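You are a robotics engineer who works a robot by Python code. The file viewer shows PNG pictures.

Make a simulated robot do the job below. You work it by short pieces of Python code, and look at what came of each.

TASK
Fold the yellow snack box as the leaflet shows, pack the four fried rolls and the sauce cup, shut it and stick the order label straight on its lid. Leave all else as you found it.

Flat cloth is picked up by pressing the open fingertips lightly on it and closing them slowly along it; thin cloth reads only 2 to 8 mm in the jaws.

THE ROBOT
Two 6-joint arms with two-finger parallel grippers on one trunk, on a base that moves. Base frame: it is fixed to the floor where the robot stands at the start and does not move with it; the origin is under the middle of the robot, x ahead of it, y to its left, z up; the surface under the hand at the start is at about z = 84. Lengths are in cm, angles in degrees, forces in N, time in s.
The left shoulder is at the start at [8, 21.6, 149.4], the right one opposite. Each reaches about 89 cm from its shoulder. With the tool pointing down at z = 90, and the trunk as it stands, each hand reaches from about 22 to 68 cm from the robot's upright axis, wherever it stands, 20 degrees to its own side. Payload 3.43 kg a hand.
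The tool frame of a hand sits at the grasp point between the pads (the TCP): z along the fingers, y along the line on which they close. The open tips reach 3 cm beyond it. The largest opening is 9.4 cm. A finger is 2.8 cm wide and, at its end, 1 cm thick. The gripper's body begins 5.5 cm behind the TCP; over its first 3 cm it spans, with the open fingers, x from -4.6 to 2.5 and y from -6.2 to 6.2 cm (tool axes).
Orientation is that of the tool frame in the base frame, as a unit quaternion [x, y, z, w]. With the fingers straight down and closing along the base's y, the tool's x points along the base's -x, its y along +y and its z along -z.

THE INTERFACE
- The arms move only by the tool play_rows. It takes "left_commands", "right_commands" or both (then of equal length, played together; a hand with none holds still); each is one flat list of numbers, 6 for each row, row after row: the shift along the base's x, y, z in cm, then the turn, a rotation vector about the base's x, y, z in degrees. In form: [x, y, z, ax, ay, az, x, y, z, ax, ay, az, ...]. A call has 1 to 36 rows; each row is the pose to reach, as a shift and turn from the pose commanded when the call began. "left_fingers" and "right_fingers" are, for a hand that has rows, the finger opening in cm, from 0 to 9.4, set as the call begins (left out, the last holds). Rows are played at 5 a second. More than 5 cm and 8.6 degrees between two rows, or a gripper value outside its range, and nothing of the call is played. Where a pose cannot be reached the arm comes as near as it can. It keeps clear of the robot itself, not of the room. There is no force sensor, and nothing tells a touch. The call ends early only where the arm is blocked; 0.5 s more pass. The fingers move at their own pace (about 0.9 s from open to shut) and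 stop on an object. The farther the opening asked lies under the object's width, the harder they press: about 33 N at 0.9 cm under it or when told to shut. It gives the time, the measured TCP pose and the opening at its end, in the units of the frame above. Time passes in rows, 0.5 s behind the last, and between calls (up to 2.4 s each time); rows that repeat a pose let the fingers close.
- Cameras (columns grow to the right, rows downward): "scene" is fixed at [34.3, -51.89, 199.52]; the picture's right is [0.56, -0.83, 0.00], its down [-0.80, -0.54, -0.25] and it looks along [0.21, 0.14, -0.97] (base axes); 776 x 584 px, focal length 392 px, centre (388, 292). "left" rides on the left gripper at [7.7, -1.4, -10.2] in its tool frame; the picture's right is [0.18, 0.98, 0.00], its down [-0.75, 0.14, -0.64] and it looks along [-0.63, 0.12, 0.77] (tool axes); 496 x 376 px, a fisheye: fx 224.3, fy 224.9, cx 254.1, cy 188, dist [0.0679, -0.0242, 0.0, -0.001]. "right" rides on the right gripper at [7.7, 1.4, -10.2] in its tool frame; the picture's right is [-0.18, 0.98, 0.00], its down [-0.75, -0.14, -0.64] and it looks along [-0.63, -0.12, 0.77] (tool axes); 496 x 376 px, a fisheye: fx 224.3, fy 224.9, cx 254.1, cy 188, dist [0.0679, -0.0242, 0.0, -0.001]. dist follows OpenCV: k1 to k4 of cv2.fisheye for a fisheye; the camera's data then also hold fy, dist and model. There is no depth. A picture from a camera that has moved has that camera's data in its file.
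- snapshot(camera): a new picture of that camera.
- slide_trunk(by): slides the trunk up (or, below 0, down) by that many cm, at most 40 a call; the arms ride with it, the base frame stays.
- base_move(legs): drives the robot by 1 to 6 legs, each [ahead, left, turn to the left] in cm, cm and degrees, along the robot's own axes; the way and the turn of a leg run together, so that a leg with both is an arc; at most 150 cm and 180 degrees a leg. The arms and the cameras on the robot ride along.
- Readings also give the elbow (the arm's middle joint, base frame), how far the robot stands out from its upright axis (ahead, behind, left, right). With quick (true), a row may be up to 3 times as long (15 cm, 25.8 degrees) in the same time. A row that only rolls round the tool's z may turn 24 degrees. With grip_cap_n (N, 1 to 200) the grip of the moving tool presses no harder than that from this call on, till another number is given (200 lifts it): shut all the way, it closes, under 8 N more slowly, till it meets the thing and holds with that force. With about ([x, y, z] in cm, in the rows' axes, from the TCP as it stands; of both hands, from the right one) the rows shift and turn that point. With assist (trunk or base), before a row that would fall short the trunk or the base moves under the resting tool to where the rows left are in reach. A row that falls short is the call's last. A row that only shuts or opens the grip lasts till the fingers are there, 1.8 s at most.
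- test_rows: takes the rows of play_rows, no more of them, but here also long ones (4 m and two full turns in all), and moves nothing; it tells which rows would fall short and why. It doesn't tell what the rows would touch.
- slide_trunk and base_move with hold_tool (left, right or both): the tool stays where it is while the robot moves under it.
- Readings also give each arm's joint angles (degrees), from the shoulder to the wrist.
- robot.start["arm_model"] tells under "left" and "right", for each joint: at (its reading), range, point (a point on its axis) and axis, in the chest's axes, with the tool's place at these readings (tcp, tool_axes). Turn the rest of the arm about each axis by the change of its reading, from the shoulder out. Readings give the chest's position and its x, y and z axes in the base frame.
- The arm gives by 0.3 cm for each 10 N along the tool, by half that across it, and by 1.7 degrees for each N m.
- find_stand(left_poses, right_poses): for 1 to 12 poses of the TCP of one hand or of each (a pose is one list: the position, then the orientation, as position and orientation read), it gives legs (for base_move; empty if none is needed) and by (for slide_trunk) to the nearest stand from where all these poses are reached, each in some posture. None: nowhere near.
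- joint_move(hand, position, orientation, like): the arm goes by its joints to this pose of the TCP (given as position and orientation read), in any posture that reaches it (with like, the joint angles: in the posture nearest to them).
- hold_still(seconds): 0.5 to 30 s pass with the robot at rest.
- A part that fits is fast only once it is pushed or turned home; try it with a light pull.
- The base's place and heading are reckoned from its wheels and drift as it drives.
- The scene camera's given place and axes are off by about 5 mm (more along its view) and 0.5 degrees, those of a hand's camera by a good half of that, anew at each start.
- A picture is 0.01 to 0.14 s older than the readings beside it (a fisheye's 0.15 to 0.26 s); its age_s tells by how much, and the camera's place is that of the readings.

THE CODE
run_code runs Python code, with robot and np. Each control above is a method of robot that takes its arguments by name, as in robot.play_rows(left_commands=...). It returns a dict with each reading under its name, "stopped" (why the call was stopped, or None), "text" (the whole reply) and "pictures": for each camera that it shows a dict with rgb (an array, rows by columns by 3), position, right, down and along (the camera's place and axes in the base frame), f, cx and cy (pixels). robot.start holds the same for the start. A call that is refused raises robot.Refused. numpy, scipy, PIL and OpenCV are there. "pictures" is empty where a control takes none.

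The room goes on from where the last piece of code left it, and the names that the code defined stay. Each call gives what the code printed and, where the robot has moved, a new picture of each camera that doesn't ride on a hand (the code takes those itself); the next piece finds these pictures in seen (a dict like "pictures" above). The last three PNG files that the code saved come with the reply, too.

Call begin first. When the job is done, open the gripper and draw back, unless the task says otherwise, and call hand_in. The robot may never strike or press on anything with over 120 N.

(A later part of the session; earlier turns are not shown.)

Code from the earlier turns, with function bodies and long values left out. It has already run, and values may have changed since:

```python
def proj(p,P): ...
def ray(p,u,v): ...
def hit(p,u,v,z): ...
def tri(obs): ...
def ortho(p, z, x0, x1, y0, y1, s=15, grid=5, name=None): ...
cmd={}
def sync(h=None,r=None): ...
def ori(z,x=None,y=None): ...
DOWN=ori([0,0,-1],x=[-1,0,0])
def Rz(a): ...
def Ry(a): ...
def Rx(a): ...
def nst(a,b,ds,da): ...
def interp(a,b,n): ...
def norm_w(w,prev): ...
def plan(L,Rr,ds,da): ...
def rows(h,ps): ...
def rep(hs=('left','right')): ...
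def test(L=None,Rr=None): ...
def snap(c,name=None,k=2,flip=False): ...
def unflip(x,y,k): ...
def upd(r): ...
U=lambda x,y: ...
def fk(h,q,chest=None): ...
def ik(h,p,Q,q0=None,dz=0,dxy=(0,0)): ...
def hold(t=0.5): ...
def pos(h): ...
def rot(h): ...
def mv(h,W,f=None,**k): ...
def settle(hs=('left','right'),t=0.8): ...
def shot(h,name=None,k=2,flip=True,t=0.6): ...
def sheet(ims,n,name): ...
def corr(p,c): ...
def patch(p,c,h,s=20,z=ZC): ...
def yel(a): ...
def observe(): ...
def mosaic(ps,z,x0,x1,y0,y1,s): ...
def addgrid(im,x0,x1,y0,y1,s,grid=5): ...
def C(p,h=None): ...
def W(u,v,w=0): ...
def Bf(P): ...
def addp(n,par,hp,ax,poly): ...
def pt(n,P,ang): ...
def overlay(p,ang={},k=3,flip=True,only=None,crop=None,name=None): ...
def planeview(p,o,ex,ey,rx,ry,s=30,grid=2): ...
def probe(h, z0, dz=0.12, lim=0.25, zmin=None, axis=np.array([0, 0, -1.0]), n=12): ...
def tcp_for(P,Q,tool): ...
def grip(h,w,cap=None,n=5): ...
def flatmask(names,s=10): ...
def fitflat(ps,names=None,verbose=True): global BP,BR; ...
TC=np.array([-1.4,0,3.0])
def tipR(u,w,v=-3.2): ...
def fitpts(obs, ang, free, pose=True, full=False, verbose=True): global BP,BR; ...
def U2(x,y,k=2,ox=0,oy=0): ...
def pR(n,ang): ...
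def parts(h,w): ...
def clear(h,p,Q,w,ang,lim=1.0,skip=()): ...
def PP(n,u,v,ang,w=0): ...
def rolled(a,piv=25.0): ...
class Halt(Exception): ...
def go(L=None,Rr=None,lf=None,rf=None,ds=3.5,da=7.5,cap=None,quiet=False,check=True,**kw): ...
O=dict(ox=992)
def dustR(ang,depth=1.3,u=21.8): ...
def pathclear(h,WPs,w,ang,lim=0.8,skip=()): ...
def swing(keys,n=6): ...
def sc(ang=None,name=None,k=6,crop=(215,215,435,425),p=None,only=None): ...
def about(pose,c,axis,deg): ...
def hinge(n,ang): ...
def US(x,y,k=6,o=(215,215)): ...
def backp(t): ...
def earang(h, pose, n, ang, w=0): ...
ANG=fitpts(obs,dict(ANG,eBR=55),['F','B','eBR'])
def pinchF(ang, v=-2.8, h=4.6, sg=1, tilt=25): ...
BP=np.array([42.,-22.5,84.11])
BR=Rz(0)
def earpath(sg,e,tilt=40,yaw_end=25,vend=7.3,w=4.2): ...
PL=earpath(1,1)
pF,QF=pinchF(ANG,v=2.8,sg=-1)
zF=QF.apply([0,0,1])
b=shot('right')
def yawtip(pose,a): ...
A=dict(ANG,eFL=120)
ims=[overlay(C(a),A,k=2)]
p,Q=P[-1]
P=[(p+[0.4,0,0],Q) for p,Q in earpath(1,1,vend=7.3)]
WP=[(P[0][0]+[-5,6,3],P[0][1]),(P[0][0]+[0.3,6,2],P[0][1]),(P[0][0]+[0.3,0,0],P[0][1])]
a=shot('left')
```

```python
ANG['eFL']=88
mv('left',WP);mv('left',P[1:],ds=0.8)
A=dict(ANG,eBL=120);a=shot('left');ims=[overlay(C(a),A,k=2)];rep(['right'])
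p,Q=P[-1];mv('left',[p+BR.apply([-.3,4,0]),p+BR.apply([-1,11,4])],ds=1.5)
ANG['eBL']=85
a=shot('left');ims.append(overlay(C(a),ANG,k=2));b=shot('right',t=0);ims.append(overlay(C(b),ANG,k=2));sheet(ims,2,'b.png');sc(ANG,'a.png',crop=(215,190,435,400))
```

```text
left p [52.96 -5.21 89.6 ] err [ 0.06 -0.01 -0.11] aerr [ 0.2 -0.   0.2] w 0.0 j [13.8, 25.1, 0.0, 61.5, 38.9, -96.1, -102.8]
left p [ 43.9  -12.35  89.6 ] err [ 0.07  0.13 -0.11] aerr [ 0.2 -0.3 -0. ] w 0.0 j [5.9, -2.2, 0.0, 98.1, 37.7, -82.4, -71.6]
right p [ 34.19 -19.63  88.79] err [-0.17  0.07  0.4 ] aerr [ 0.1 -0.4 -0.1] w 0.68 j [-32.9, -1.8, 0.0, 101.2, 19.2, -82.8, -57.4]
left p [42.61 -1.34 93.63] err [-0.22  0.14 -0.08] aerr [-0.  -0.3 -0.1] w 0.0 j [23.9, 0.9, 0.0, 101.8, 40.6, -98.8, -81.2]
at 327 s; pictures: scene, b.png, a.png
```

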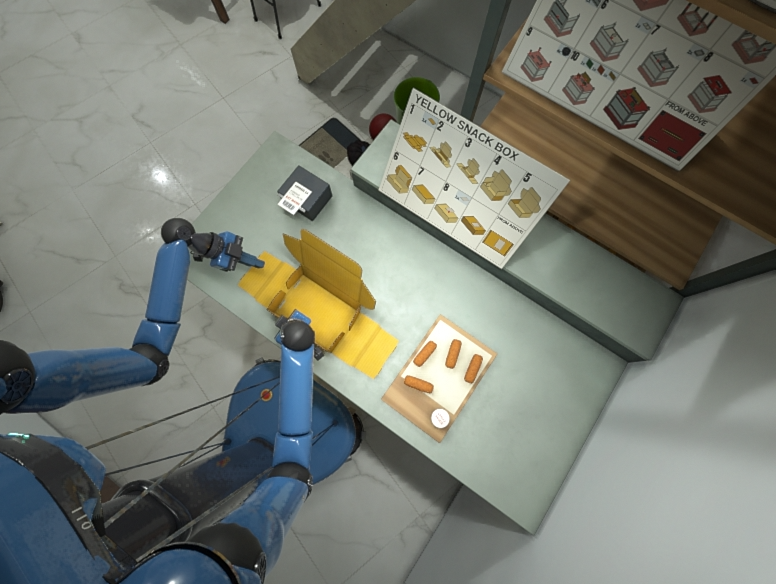

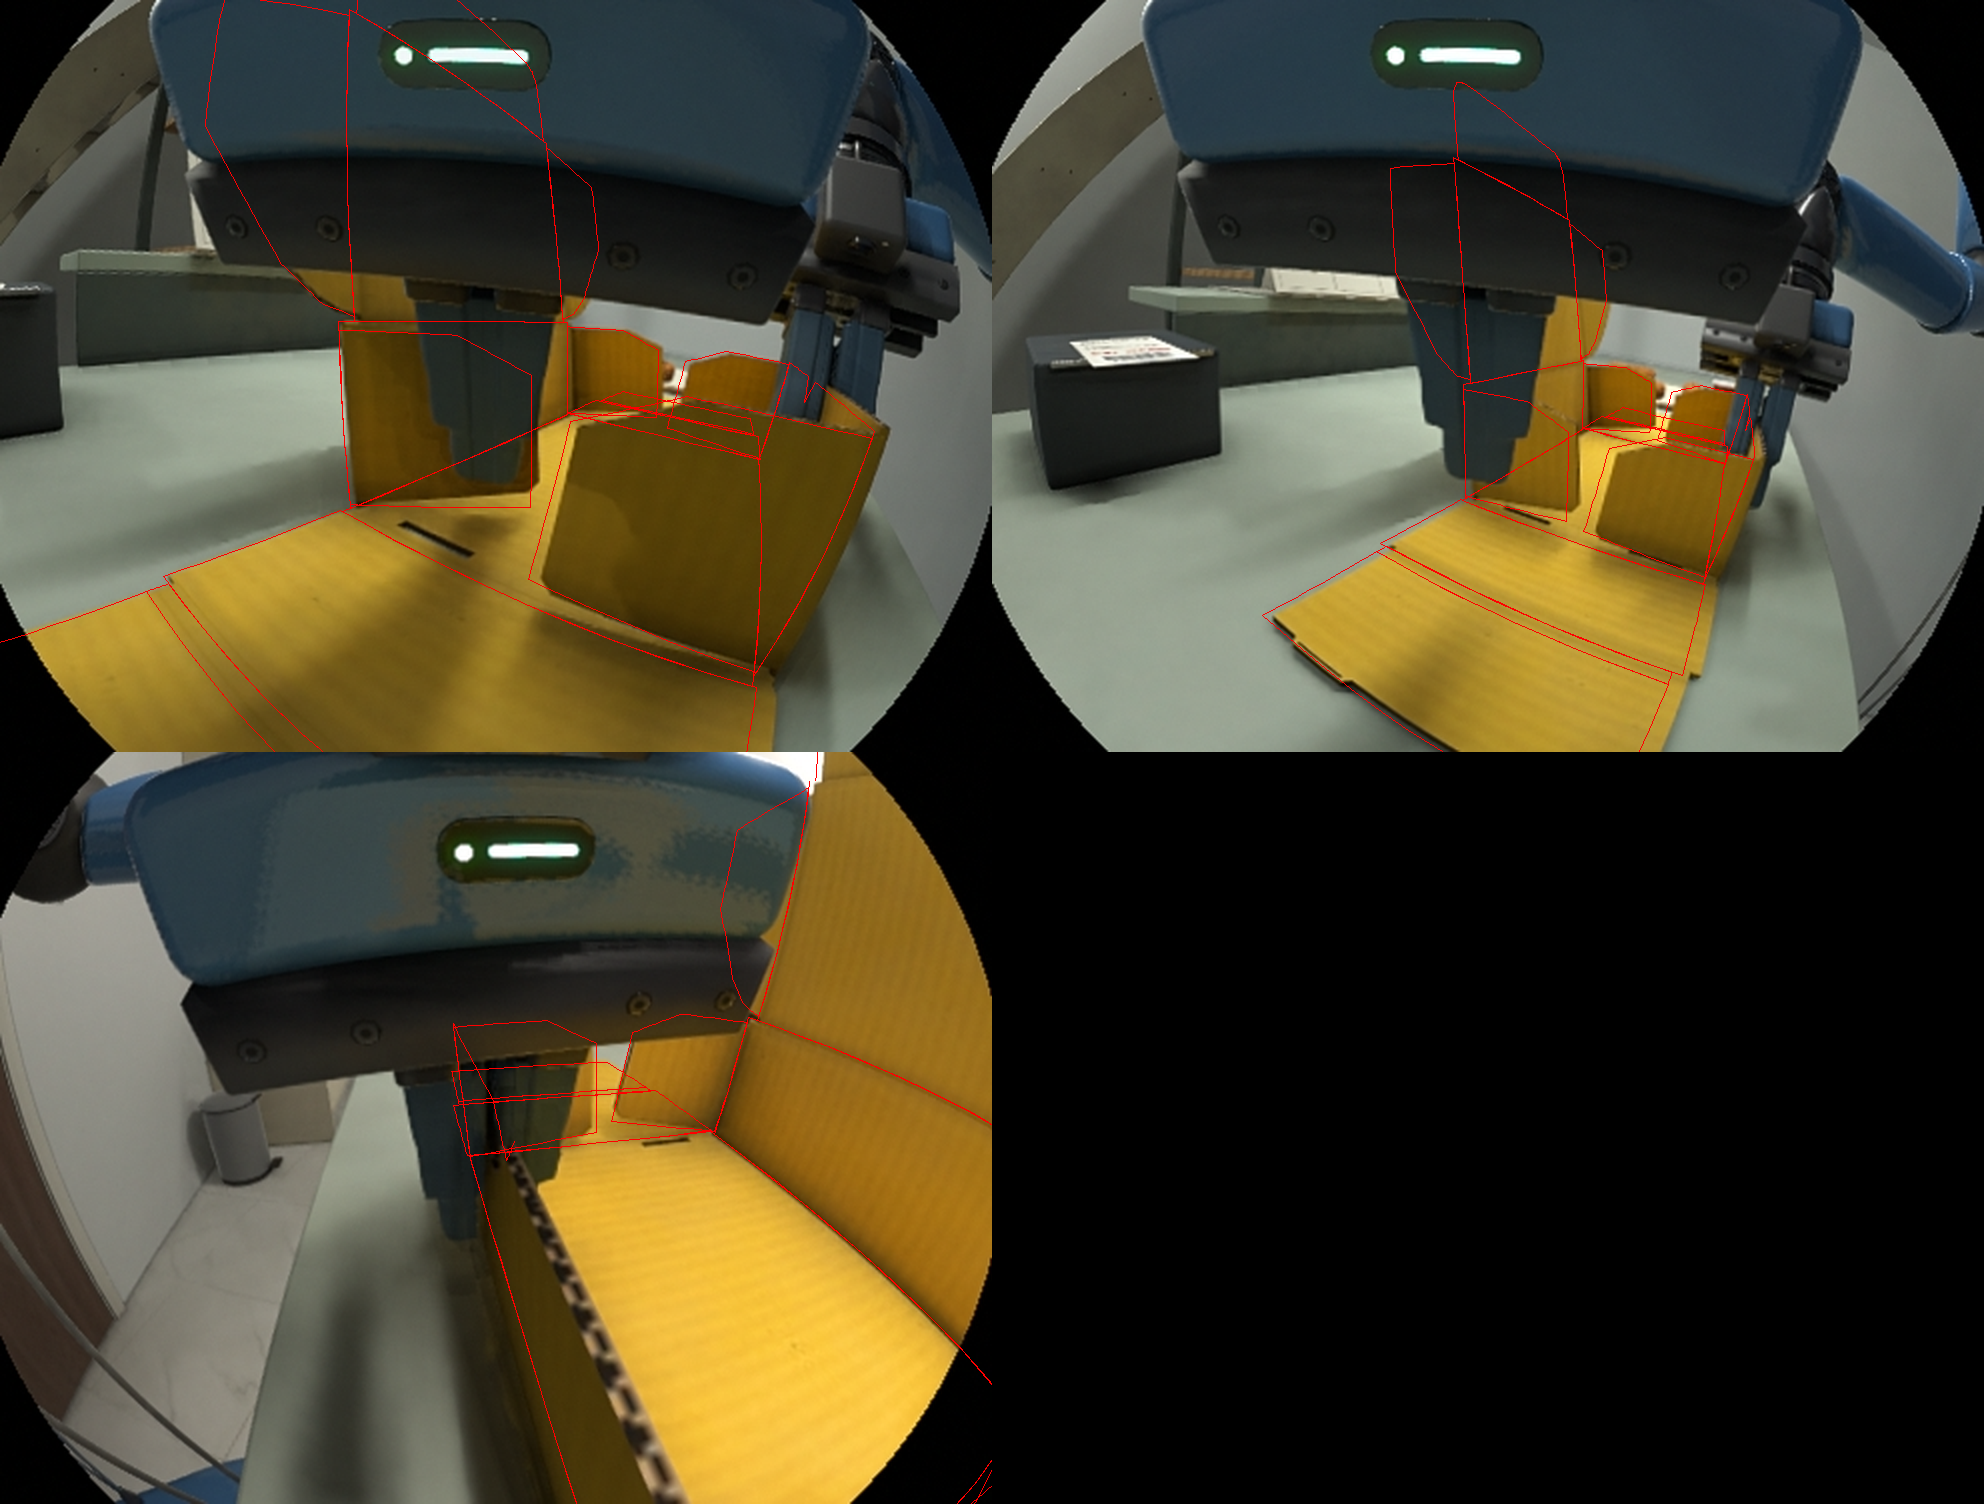

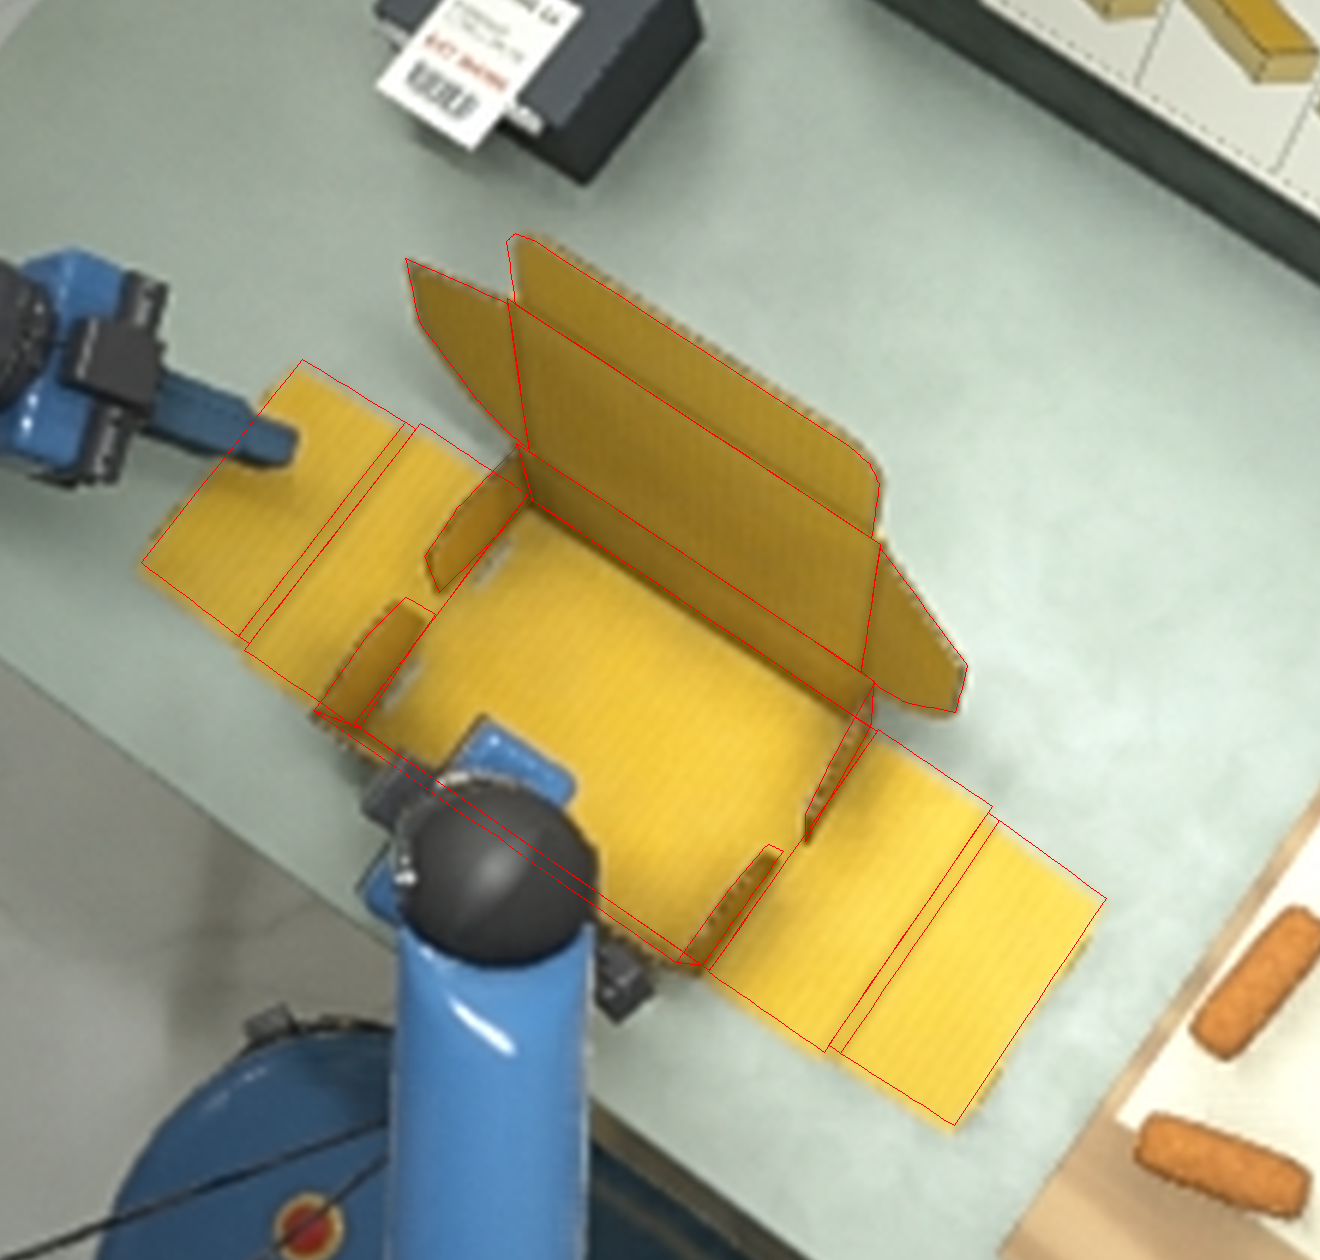

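```python
BP=BP+[-0.2,0,0];ANG.update(eBL=86,B=81,lid=-4)
def sideQ(sg,tilt): return BR*Rx(-sg*tilt)*DOWN
def stick(sg,v,w,tilt,op=0,pad=False,u=0):
    # tip edge of the inner finger (outer side, or pad side) at (v,w); DOWN has tool y = +v
    Q=sideQ(sg,tilt);y=-sg*(op/2+(0 if pad else 1.05))
    return (tcp_for(W(u,sg*v,w),Q,[0,y,3.0]),Q)
sg=1
P1=[stick(1,29,9,45),stick(1,29,4.2,50),stick(1,21.5,4.0,50)]
P2=[stick(1,10.95+10.6*np.cos(np.radians(a)),10.6*np.sin(np.radians(a)),t) for a,t in[(30,50),(40,48),(50,45),(60,40),(70,35),(80,30),(90,27)]]
for w_ in P1+P2: print(np.round(w_[0],1),ik('left',*w_),[c for c in clear('left',*w_,0,ANG,lim=1.5) if 'table' in c])
test(L=P1+P2)
test(Rr=[cmd['right'][0]+[0,0,8.5]])
```

```text
[41.8  9.4 94.5] (array([  37.,   16.,    0.,   80.,   42., -115.,  -23.]), 1.88) []
[41.8  9.5 89.4] (array([  38.,   21.,    0.,   62.,   41., -113.,  -31.]), 0.0) []
[41.8  2.  89.2] (array([  30.,   13.,    0.,   73.,   45., -110.,  -23.]), 0.0) []
[41.8  0.6 90.5] (array([  28.,   12.,    0.,   78.,   46., -111.,  -19.]), 0.0) []
[41.8 -0.5 92.2] (array([  27.,   10.,    0.,   84.,   46., -112.,  -15.]), 0.0) []
[41.8 -1.9 93.6] (array([  24.,    9.,    0.,   90.,   45., -113.,  -11.]), 0.0) []
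[41.8 -3.5 94.9] (array([  20.,    7.,    0.,   96.,   41., -113.,   -7.]), 0.0) []
[41.8 -5.3 95.9] (array([  16.,    6.,    0.,  101.,   37., -113.,   -2.]), 0.0) []
[41.8 -7.3 96.6] (array([  11.,    6.,    0.,  105.,   32., -113.,    2.]), 0.0) []
[41.8 -9.3 96.9] (array([   6.,    5.,    0.,  107.,   29., -113.,    5.]), 0.0) []
left hand would fall short: row 1, 2 (row 1: joint 5 at its end (1 is at the shoulder); short by 3.1 cm and 20.0 degrees; another posture of the arm reaches the last pose; with assist the robot looks for a place from which the rows are in reach)
every row is in reach
at 327 s; pictures: scene
```

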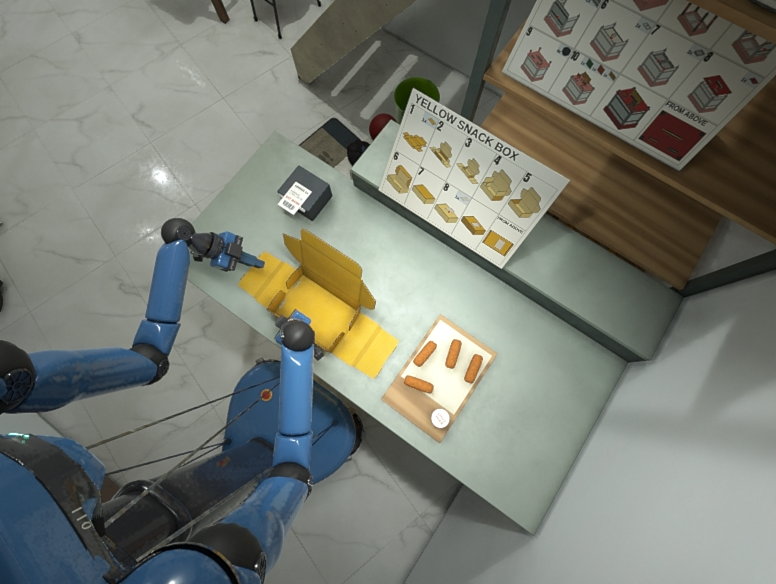

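```python
pA=cmd['right'][0]+[0,0,0.3];QA=cmd['right'][1]
mv('right',[pA])
r=robot.slide_trunk(by=6,hold_tool='both');upd(r);print(r['stopped']);hold(.6);rep();sync('left')
mv('left',[yawtip(stick(1,29,8,45),12),yawtip(stick(1,29,4.2,50),8)])
mv('right',[pA+[0,0,8.5]],ds=1.2)
B0,R0_=BP.copy(),BR;BP=B0+[0,0,8.5]
a=shot('left');b=shot('right',t=0);sheet([overlay(C(a),ANG,k=2),overlay(C(b),ANG,k=2)],2,'b.png')
BP=B0.copy()
```

```text
right p [ 34.17 -19.65  88.79] err [-0.19  0.05  0.1 ] aerr [ 0.1 -0.4 -0.1] w 0.68 j [-33.0, -1.9, 0.0, 101.4, 19.2, -82.9, -57.3]
None
left p [42.71 -1.42 93.58] err [-0.12  0.06 -0.13] aerr [ 0.1 -0.3 -0.2] w 0.0 j [23.8, 0.8, 0.0, 91.3, 40.0, -90.7, -88.0]
right p [ 34.28 -19.63  88.98] err [-0.08  0.07  0.29] aerr [ 0.  -0.3 -0.1] w 0.68 j [-33.0, -1.4, 0.0, 90.1, 20.0, -72.7, -61.0]
left p [41.55  9.15 89.37] err [ 0.06 -0.11 -0.06] aerr [-0.1  0.3  0.3] w 0.0 j [39.3, 20.9, 0.0, 51.0, 41.8, -100.2, -33.9]
right p [ 34.23 -19.64  97.29] err [-0.13  0.06  0.1 ] aerr [-0.1 -0.2 -0.1] w 0.68 j [-33.1, -1.4, 0.0, 104.7, 19.0, -86.8, -55.8]
at 335 s; pictures: scene, b.png
```

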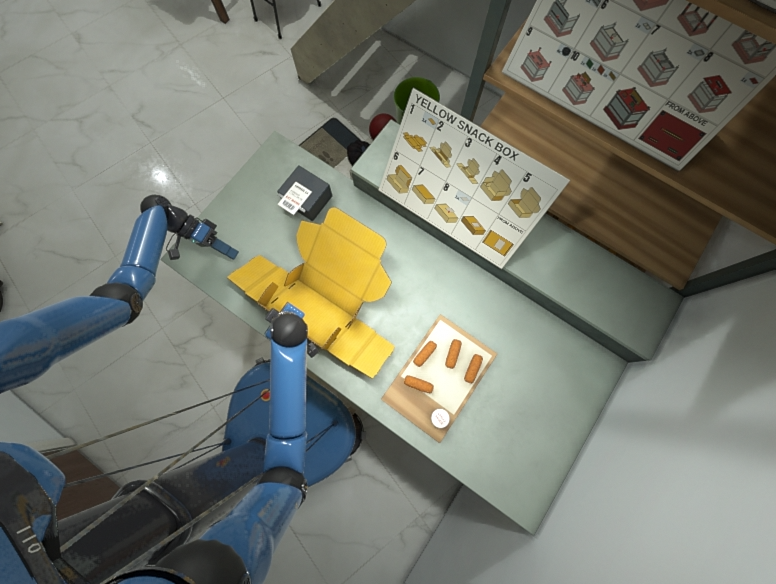

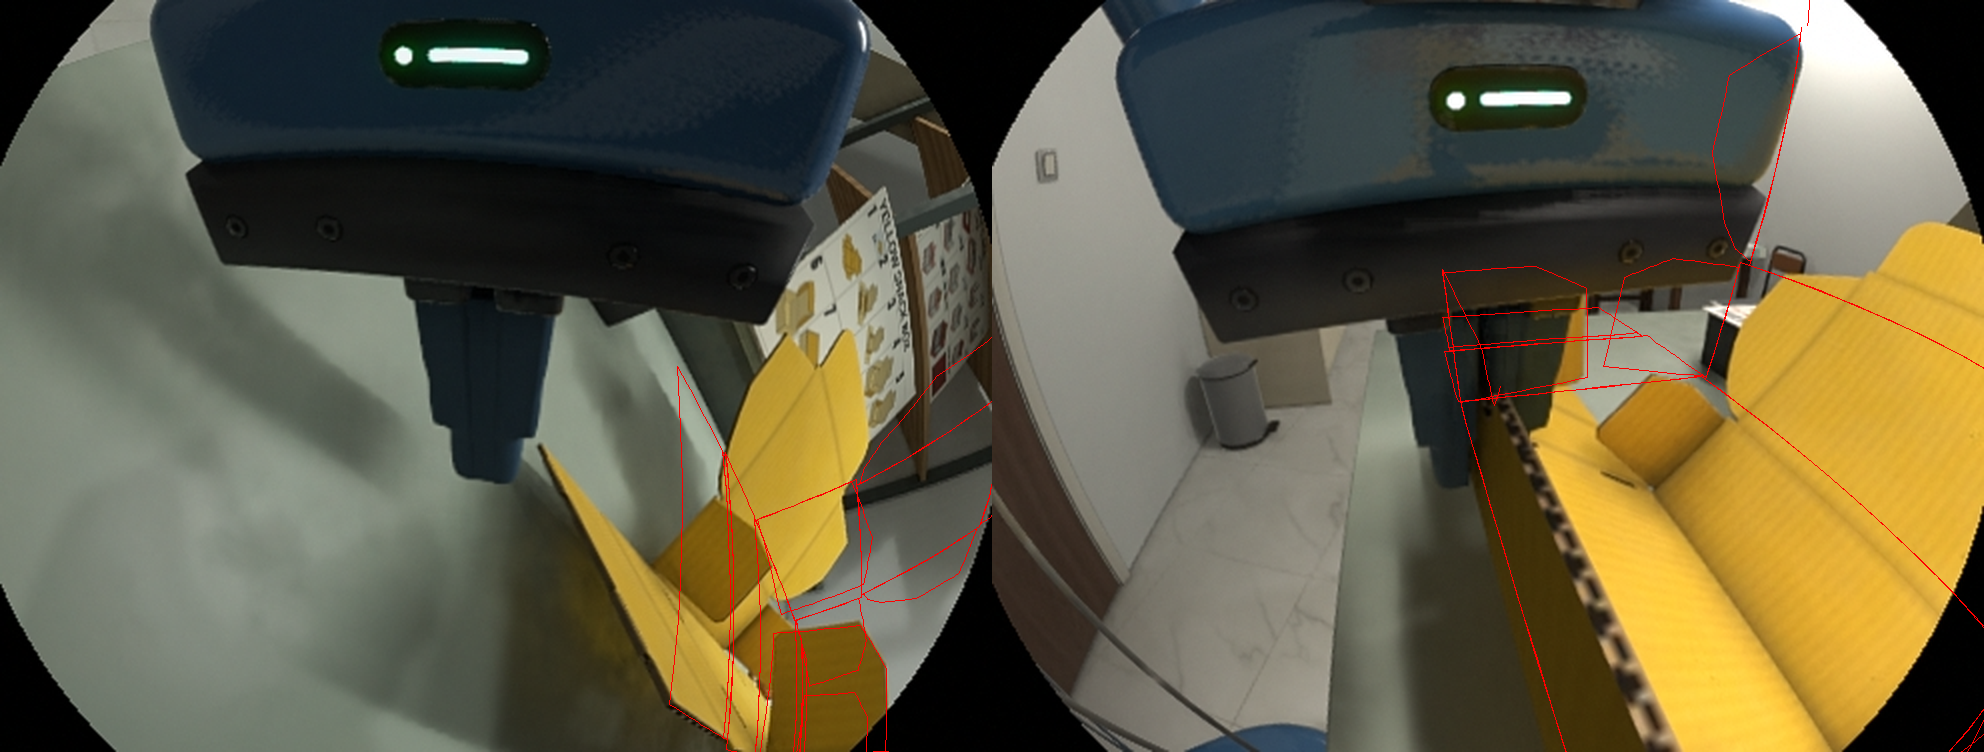

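```python
ca=C(a);cb=C(b);cs=C(seen['scene'],'scene')
BP=B0+[-0.8,0,4.8];BR=Ry(30)
obs=[(ca,'iL',(-6.6,25.05),U2(669,703)),(ca,'iL',(6.6,25.05),U2(540,445)),(ca,'dL',(25.6,15.65),U2(781,334)),(ca,'B',(14.1,10.55),U2(721,497)),(cb,'base',(3.8,10.24),U2(1619,480,**O)),(cb,'B',(14.1,10.55),U2(1732,420,**O)),(cb,'base',(7.15,10.55),U2(1654,490,**O)),(cs,'iR',(-6.6,-25.05),np.array([372.,377.])),(cs,'iR',(6.6,-25.05),np.array([394.,346.]))]
A=fitpts(obs,dict(ANG,F=55),['B','lid'],full=True)
print([np.round(PP('iL',u,25,A),1) for u in(-6.6,-3,0,6.6)],PP('base',7.15,0,A),PP('base',-7.15,0,A))
sheet([overlay(ca,A,k=2),overlay(cb,A,k=2)],2,'b.png')
```

```text
fit {'B': np.float64(78.9), 'lid': np.float64(-7.4)} [ 40.59 -22.71  88.61] [-0.69 32.09  1.29] res [0.4 1.  0.7 1.7 0.9 2.7 0.8 1.8 1. ]
[array([35.3,  2.3, 92.5]), array([38.3,  2.3, 90.6]), array([40.8,  2.3, 89. ]), array([46.4,  2.3, 85.5])] [ 46.64671447 -22.7146367   84.81228341] [ 34.53177594 -22.71229552  92.40953679]
at 335 s; pictures: b.png
```

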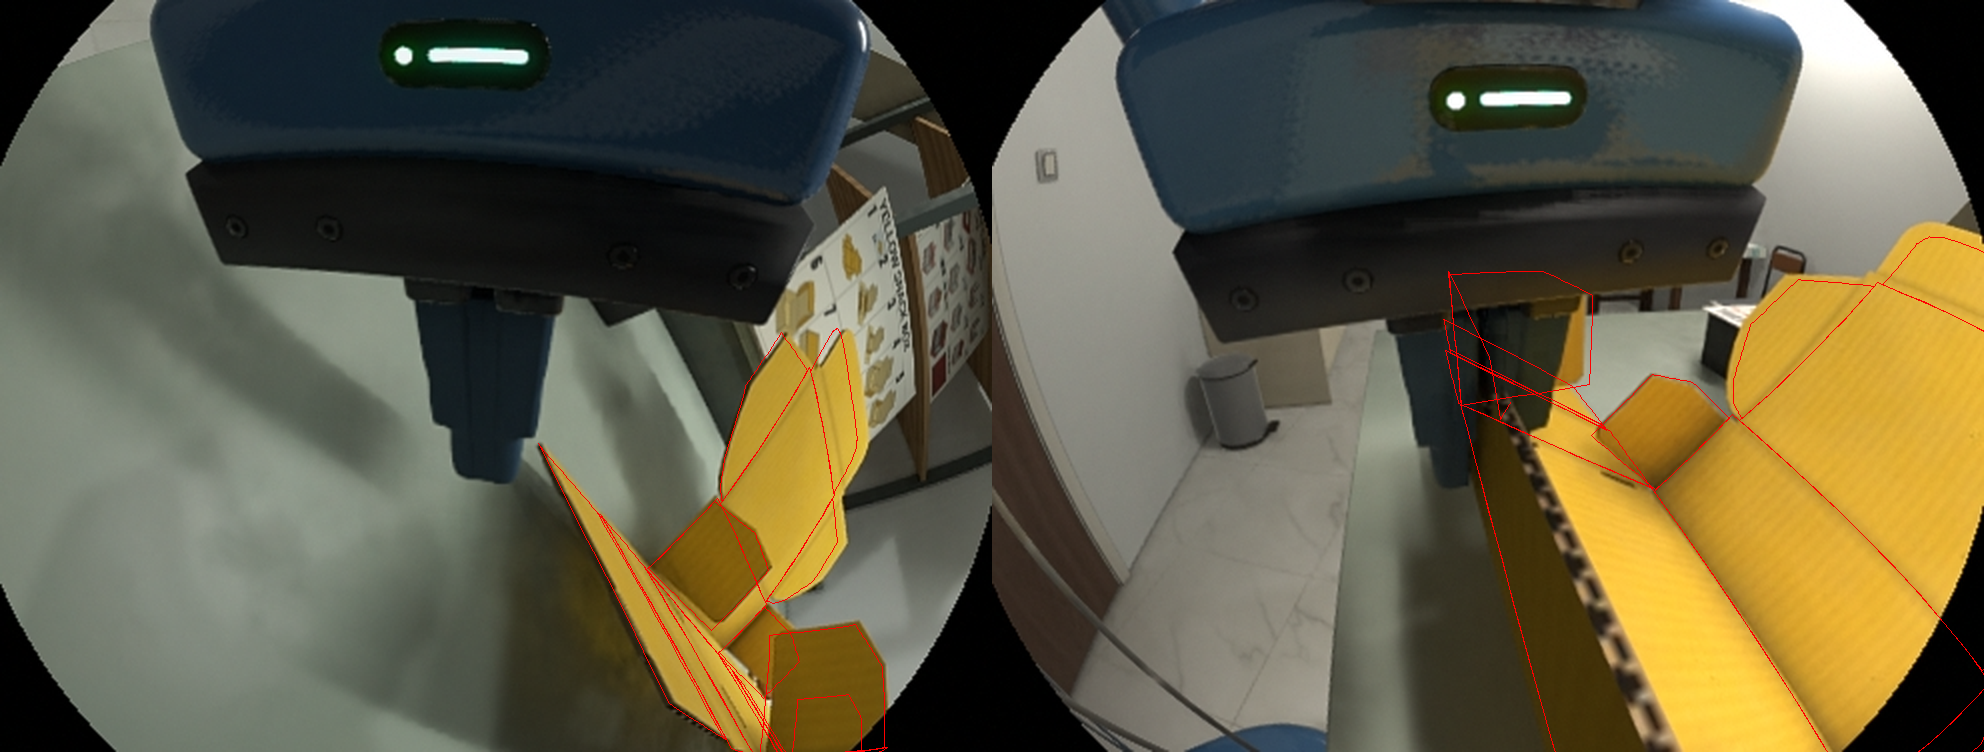

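```python
Bh,Rh=BP.copy(),BR
BP,BR=B0.copy(),R0_
WP=[stick(1,29,2.6,50,u=-4.3),stick(1,22.4,2.3,50,u=-4.3)]
BP,BR=Bh,Rh
pathclear('left',WP,0,A,lim=1.5)
BP,BR=B0.copy(),R0_
mv('left',WP,ds=1.5)
go(L=[None,stick(1,21.8,3.6,50,u=-3.5)],Rr=[pA+[0,0,4],pA+[0,0,-0.3]],ds=0.8)
A=dict(ANG,oL=24)
a=shot('left');b=shot('right',t=0);sheet([overlay(C(a),A,k=2),overlay(C(b),A,k=2)],2,'b.png')
```

```text
left clear: {'tip+/table': (0.8, '11/12'), 'fin-/iL': (0.6, '12/12')}
left p [37.53  2.92 87.65] err [0.03 0.05 0.12] aerr [0.2 0.2 0.3] w 0.0 j [34.2, 11.9, 0.0, 60.8, 40.5, -102.5, -35.6]
left p [38.24  2.27 88.91] err [-0.06 -0.    0.08] aerr [0.2 0.1 0.3] w 0.0 j [32.9, 11.5, 0.0, 63.6, 41.5, -103.6, -33.0]
right p [ 34.29 -19.6   88.92] err [-0.07  0.1   0.53] aerr [ 0.1 -0.8 -0.3] w 0.69 j [-33.1, -1.3, 0.0, 89.2, 19.8, -71.6, -61.0]
at 340 s; pictures: scene, b.png
```

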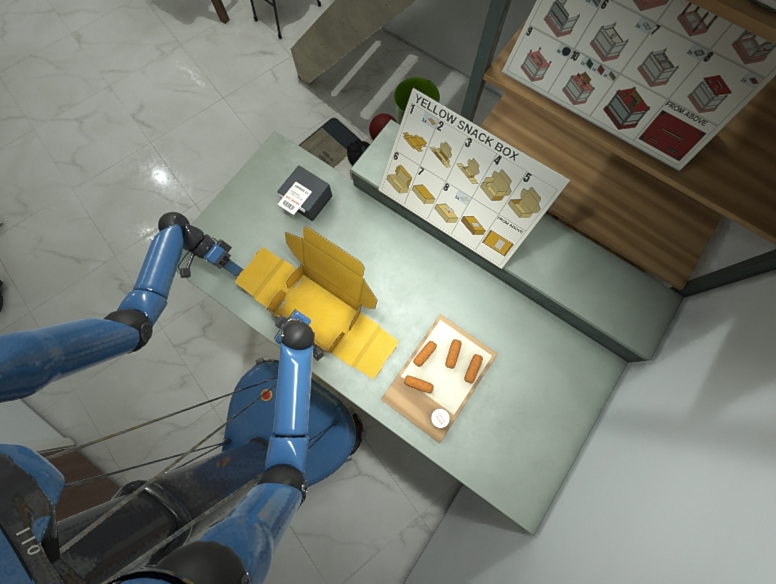

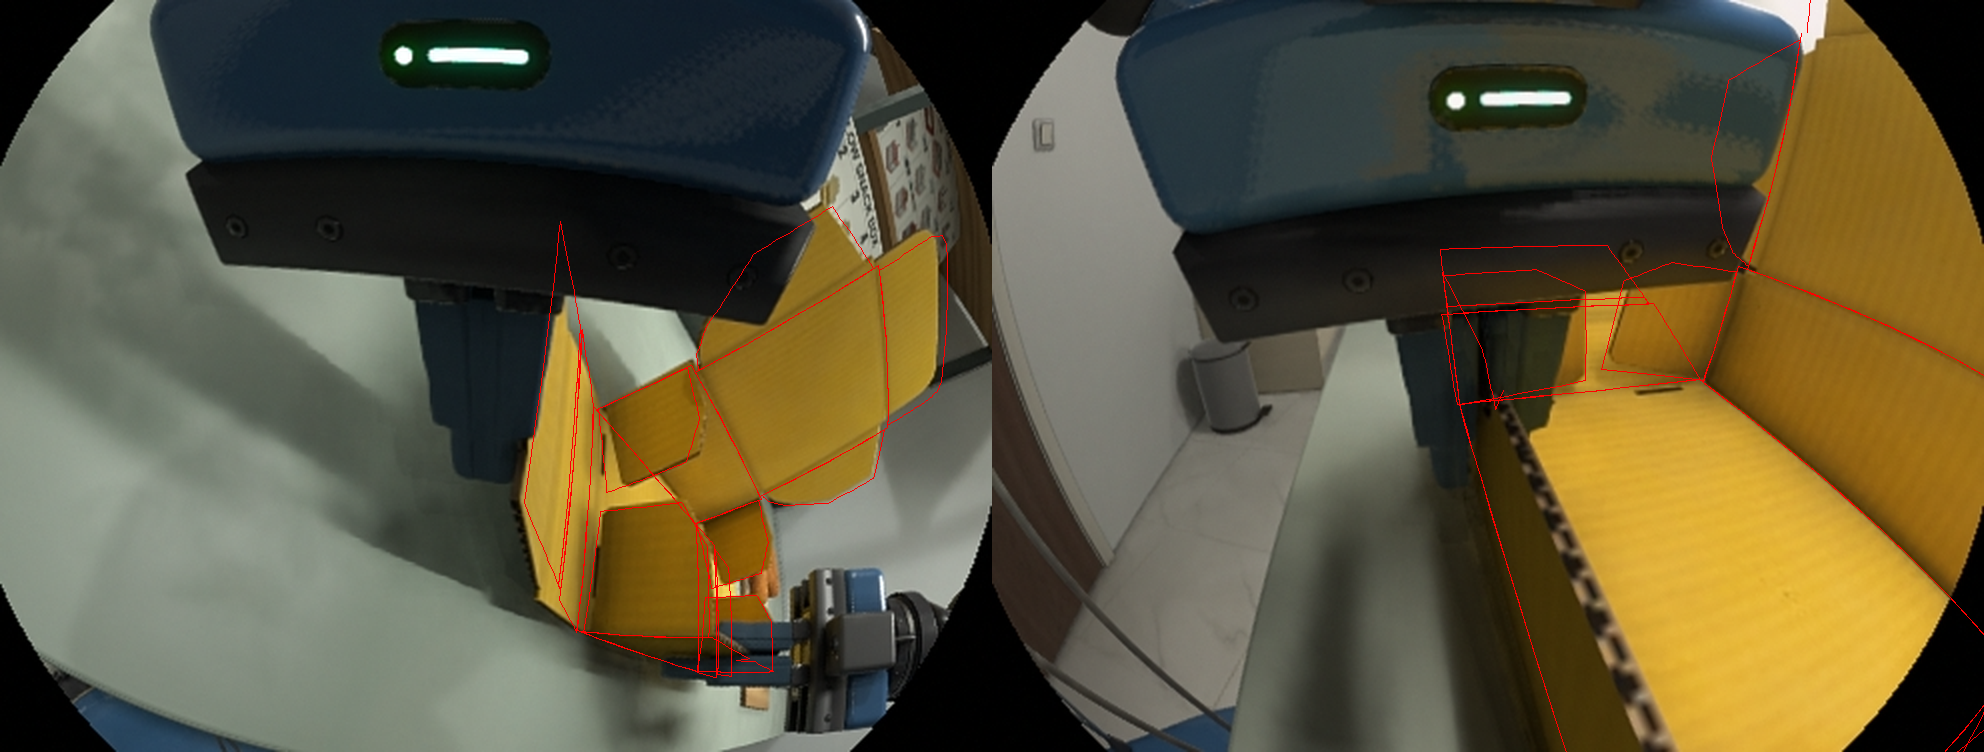

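```python
ANG['B']=79.5
P2=[stick(1,10.95+10.2*np.cos(np.radians(a)),10.2*np.sin(np.radians(a)),t,u=u) for a,t,u in[(30,50,-3),(40,48,-2.5),(50,45,-2),(60,40,-1.5),(70,35,-1),(80,30,-1),(90,27,-1)]]
mv('left',P2[:4],ds=0.9)
A=dict(ANG,oL=55,sL=5,iL=5);a=shot('left');ims=[overlay(C(a),A,k=2)]
mv('left',P2[4:],ds=0.9)
A=dict(ANG,oL=83,sL=8,iL=8)
a=shot('left');b=shot('right',t=0);sheet(ims+[overlay(C(a),A,k=2),overlay(C(b),A,k=2)],2,'b.png');rep()
```

```text
left p [40.34 -3.57 94.66] err [0.04 0.15 0.09] aerr [0.2 0.2 0.3] w 0.0 j [20.5, 4.9, 0.0, 87.4, 38.3, -104.8, -14.3]
left p [40.91 -9.36 96.52] err [ 0.11 -0.11  0.01] aerr [-0.1  0.2  0.4] w 0.0 j [6.3, 2.3, 0.0, 98.7, 27.5, -102.7, -0.2]
left p [40.89 -9.35 96.5 ] err [ 0.09 -0.1  -0.01] aerr [-0.1  0.2  0.3] w 0.0 j [6.4, 2.3, 0.0, 98.7, 27.7, -102.7, -0.3]
right p [ 34.3  -19.63  88.92] err [-0.06  0.07  0.53] aerr [ 0.2 -0.8 -0.8] w 0.69 j [-33.2, -1.4, 0.0, 89.4, 19.6, -71.6, -60.4]
at 346 s; pictures: scene, b.png
```

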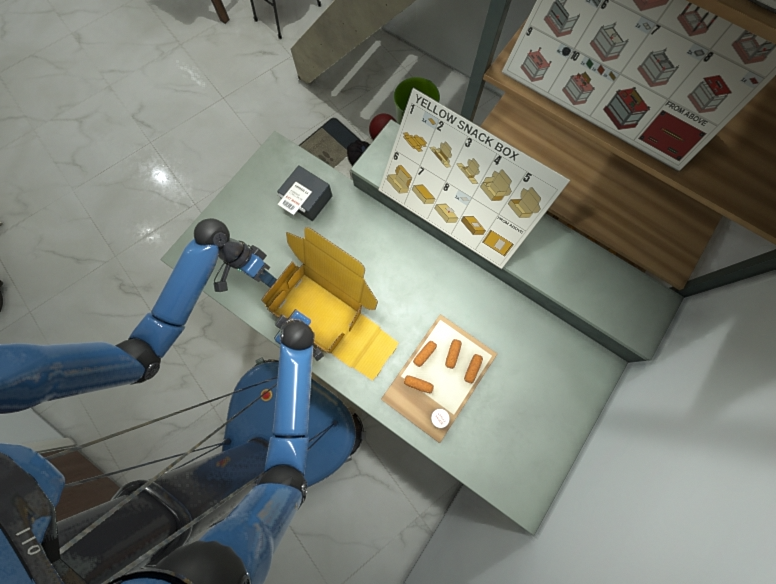

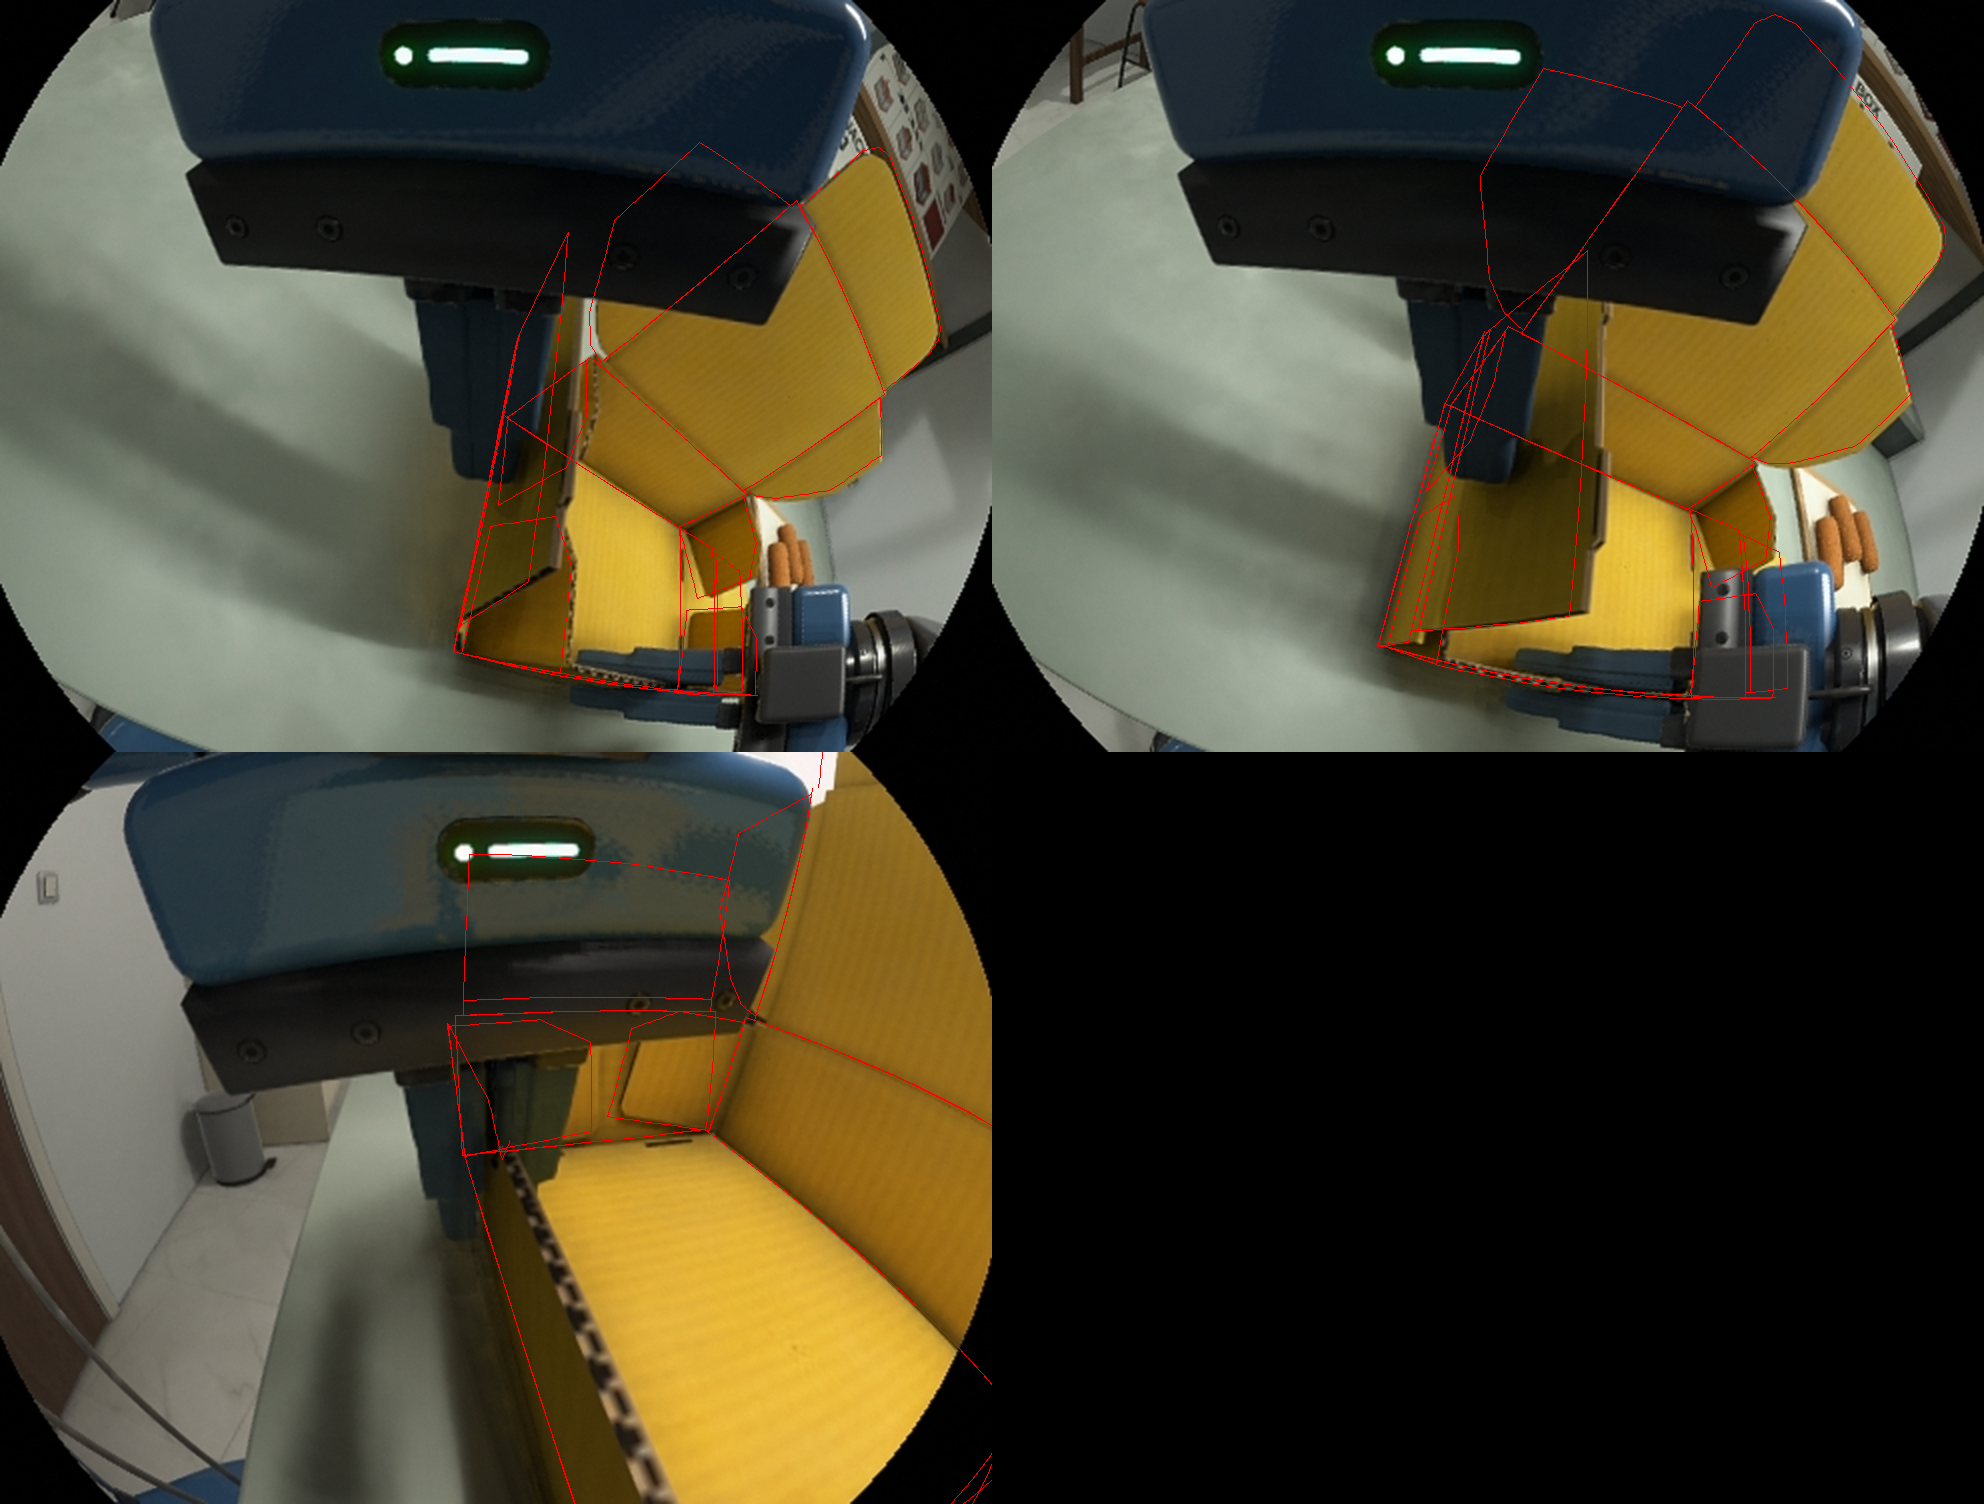

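```python
OP=6.5
def roll(sg,u=0,t=8):
    return [stick(sg,v,w,tt,OP,True,u) for v,w,tt in[(12.2,11.0,20),(10.8,11.4,t+6),(9.3,11.2,t+2),(7.5,10,t),(6.5,8.6,t),(6.2,7.3,t),(6.1,6,t),(6.3,4.6,t-3),(7.0,3.3,t-6)]]
P3=roll(1)
for w_ in P3: print(np.round(Bf(w_[0]),1),ik('left',*w_),[c for c in clear('left',*w_,OP,dict(ANG,oL=90,sL=90,iL=0),lim=1.0) if 'iL' not in c])
test(L=P3+[(W(0,10.7,6),BR*DOWN)])
```

```text
[ 0.  16.3 12.7] (array([   7.,    4.,    0.,   99.,   21., -105.,   -3.]), 0.0) []
[ 0.  14.7 13.5] (array([   2.,    4.,    0.,  101.,   15., -105.,    2.]), 0.0) []
[ 0.  13.  13.6] (array([  -3.,    4.,    0.,  102.,   10., -105.,    5.]), 0.0) []
[ 0.  11.1 12.5] (array([  -7.,    4.,    0.,  100.,    8., -103.,    9.]), 0.0) []
[ 0.  10.1 11.1] (array([  -8.,    4.,    0.,   98.,    8., -101.,   10.]), 0.0) []
[0.  9.8 9.8] (array([ -9.,   4.,   0.,  95.,   8., -98.,  10.]), 0.0) []
[0.  9.7 8.5] (array([ -9.,   4.,   0.,  93.,   8., -96.,  10.]), 0.0) []
[0.  9.8 7.3] (array([-10.,   4.,   0.,  91.,   5., -94.,  11.]), 0.0) []
[ 0.  10.4  6.2] (array([-11.,   4.,   0.,  89.,   2., -93.,  11.]), 0.0) []
every row is in reach
at 346 s; pictures: scene
```

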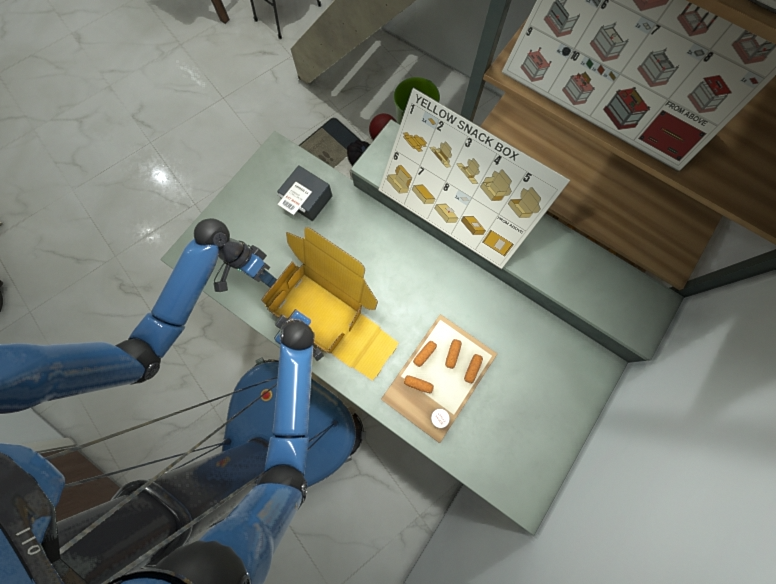

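```python
for op in (2.2,4.4,6.5):
    mv('left',[stick(1,12.2,10.8,22,op,True,-0.5)],quiet=True);grip('left',op,n=1)
mv('left',P3[:4],ds=0.8)
a=shot('left');ims=[overlay(C(a),dict(ANG,oL=90,sL=40,iL=20),k=2)]
mv('left',P3[4:6],ds=0.7)
A=dict(ANG,oL=90,sL=60,iL=30)
a=shot('left');b=shot('right',t=0);sheet(ims+[overlay(C(a),A,k=2),overlay(C(b),A,k=2)],2,'b.png');rep()
```

```text
left width 2.21 t 347.8 
left width 4.36 t 349.2 
left width 6.47 t 350.6 
left p [ 41.86 -11.28  96.65] err [0.06 0.08 0.02] aerr [ 0.1 -0.2  0.2] w 6.43 j [-6.6, 3.9, 0.0, 100.6, 8.0, -103.3, 8.8]
left p [ 41.74 -12.69  94.25] err [-0.06 -0.03  0.32] aerr [-0.1 -0.1  0.2] w 6.44 j [-8.6, 3.9, 0.0, 96.0, 8.1, -98.4, 10.1]
left p [ 41.73 -12.73  94.26] err [-0.07 -0.07  0.33] aerr [-0.3 -0.2  0.2] w 6.46 j [-8.6, 3.8, 0.0, 96.0, 8.1, -98.4, 10.1]
right p [ 34.3  -19.61  88.92] err [-0.06  0.09  0.53] aerr [ 0.1 -0.6 -0.5] w 0.69 j [-33.2, -1.4, 0.0, 89.4, 19.6, -71.5, -60.5]
at 356 s; pictures: scene, b.png
```

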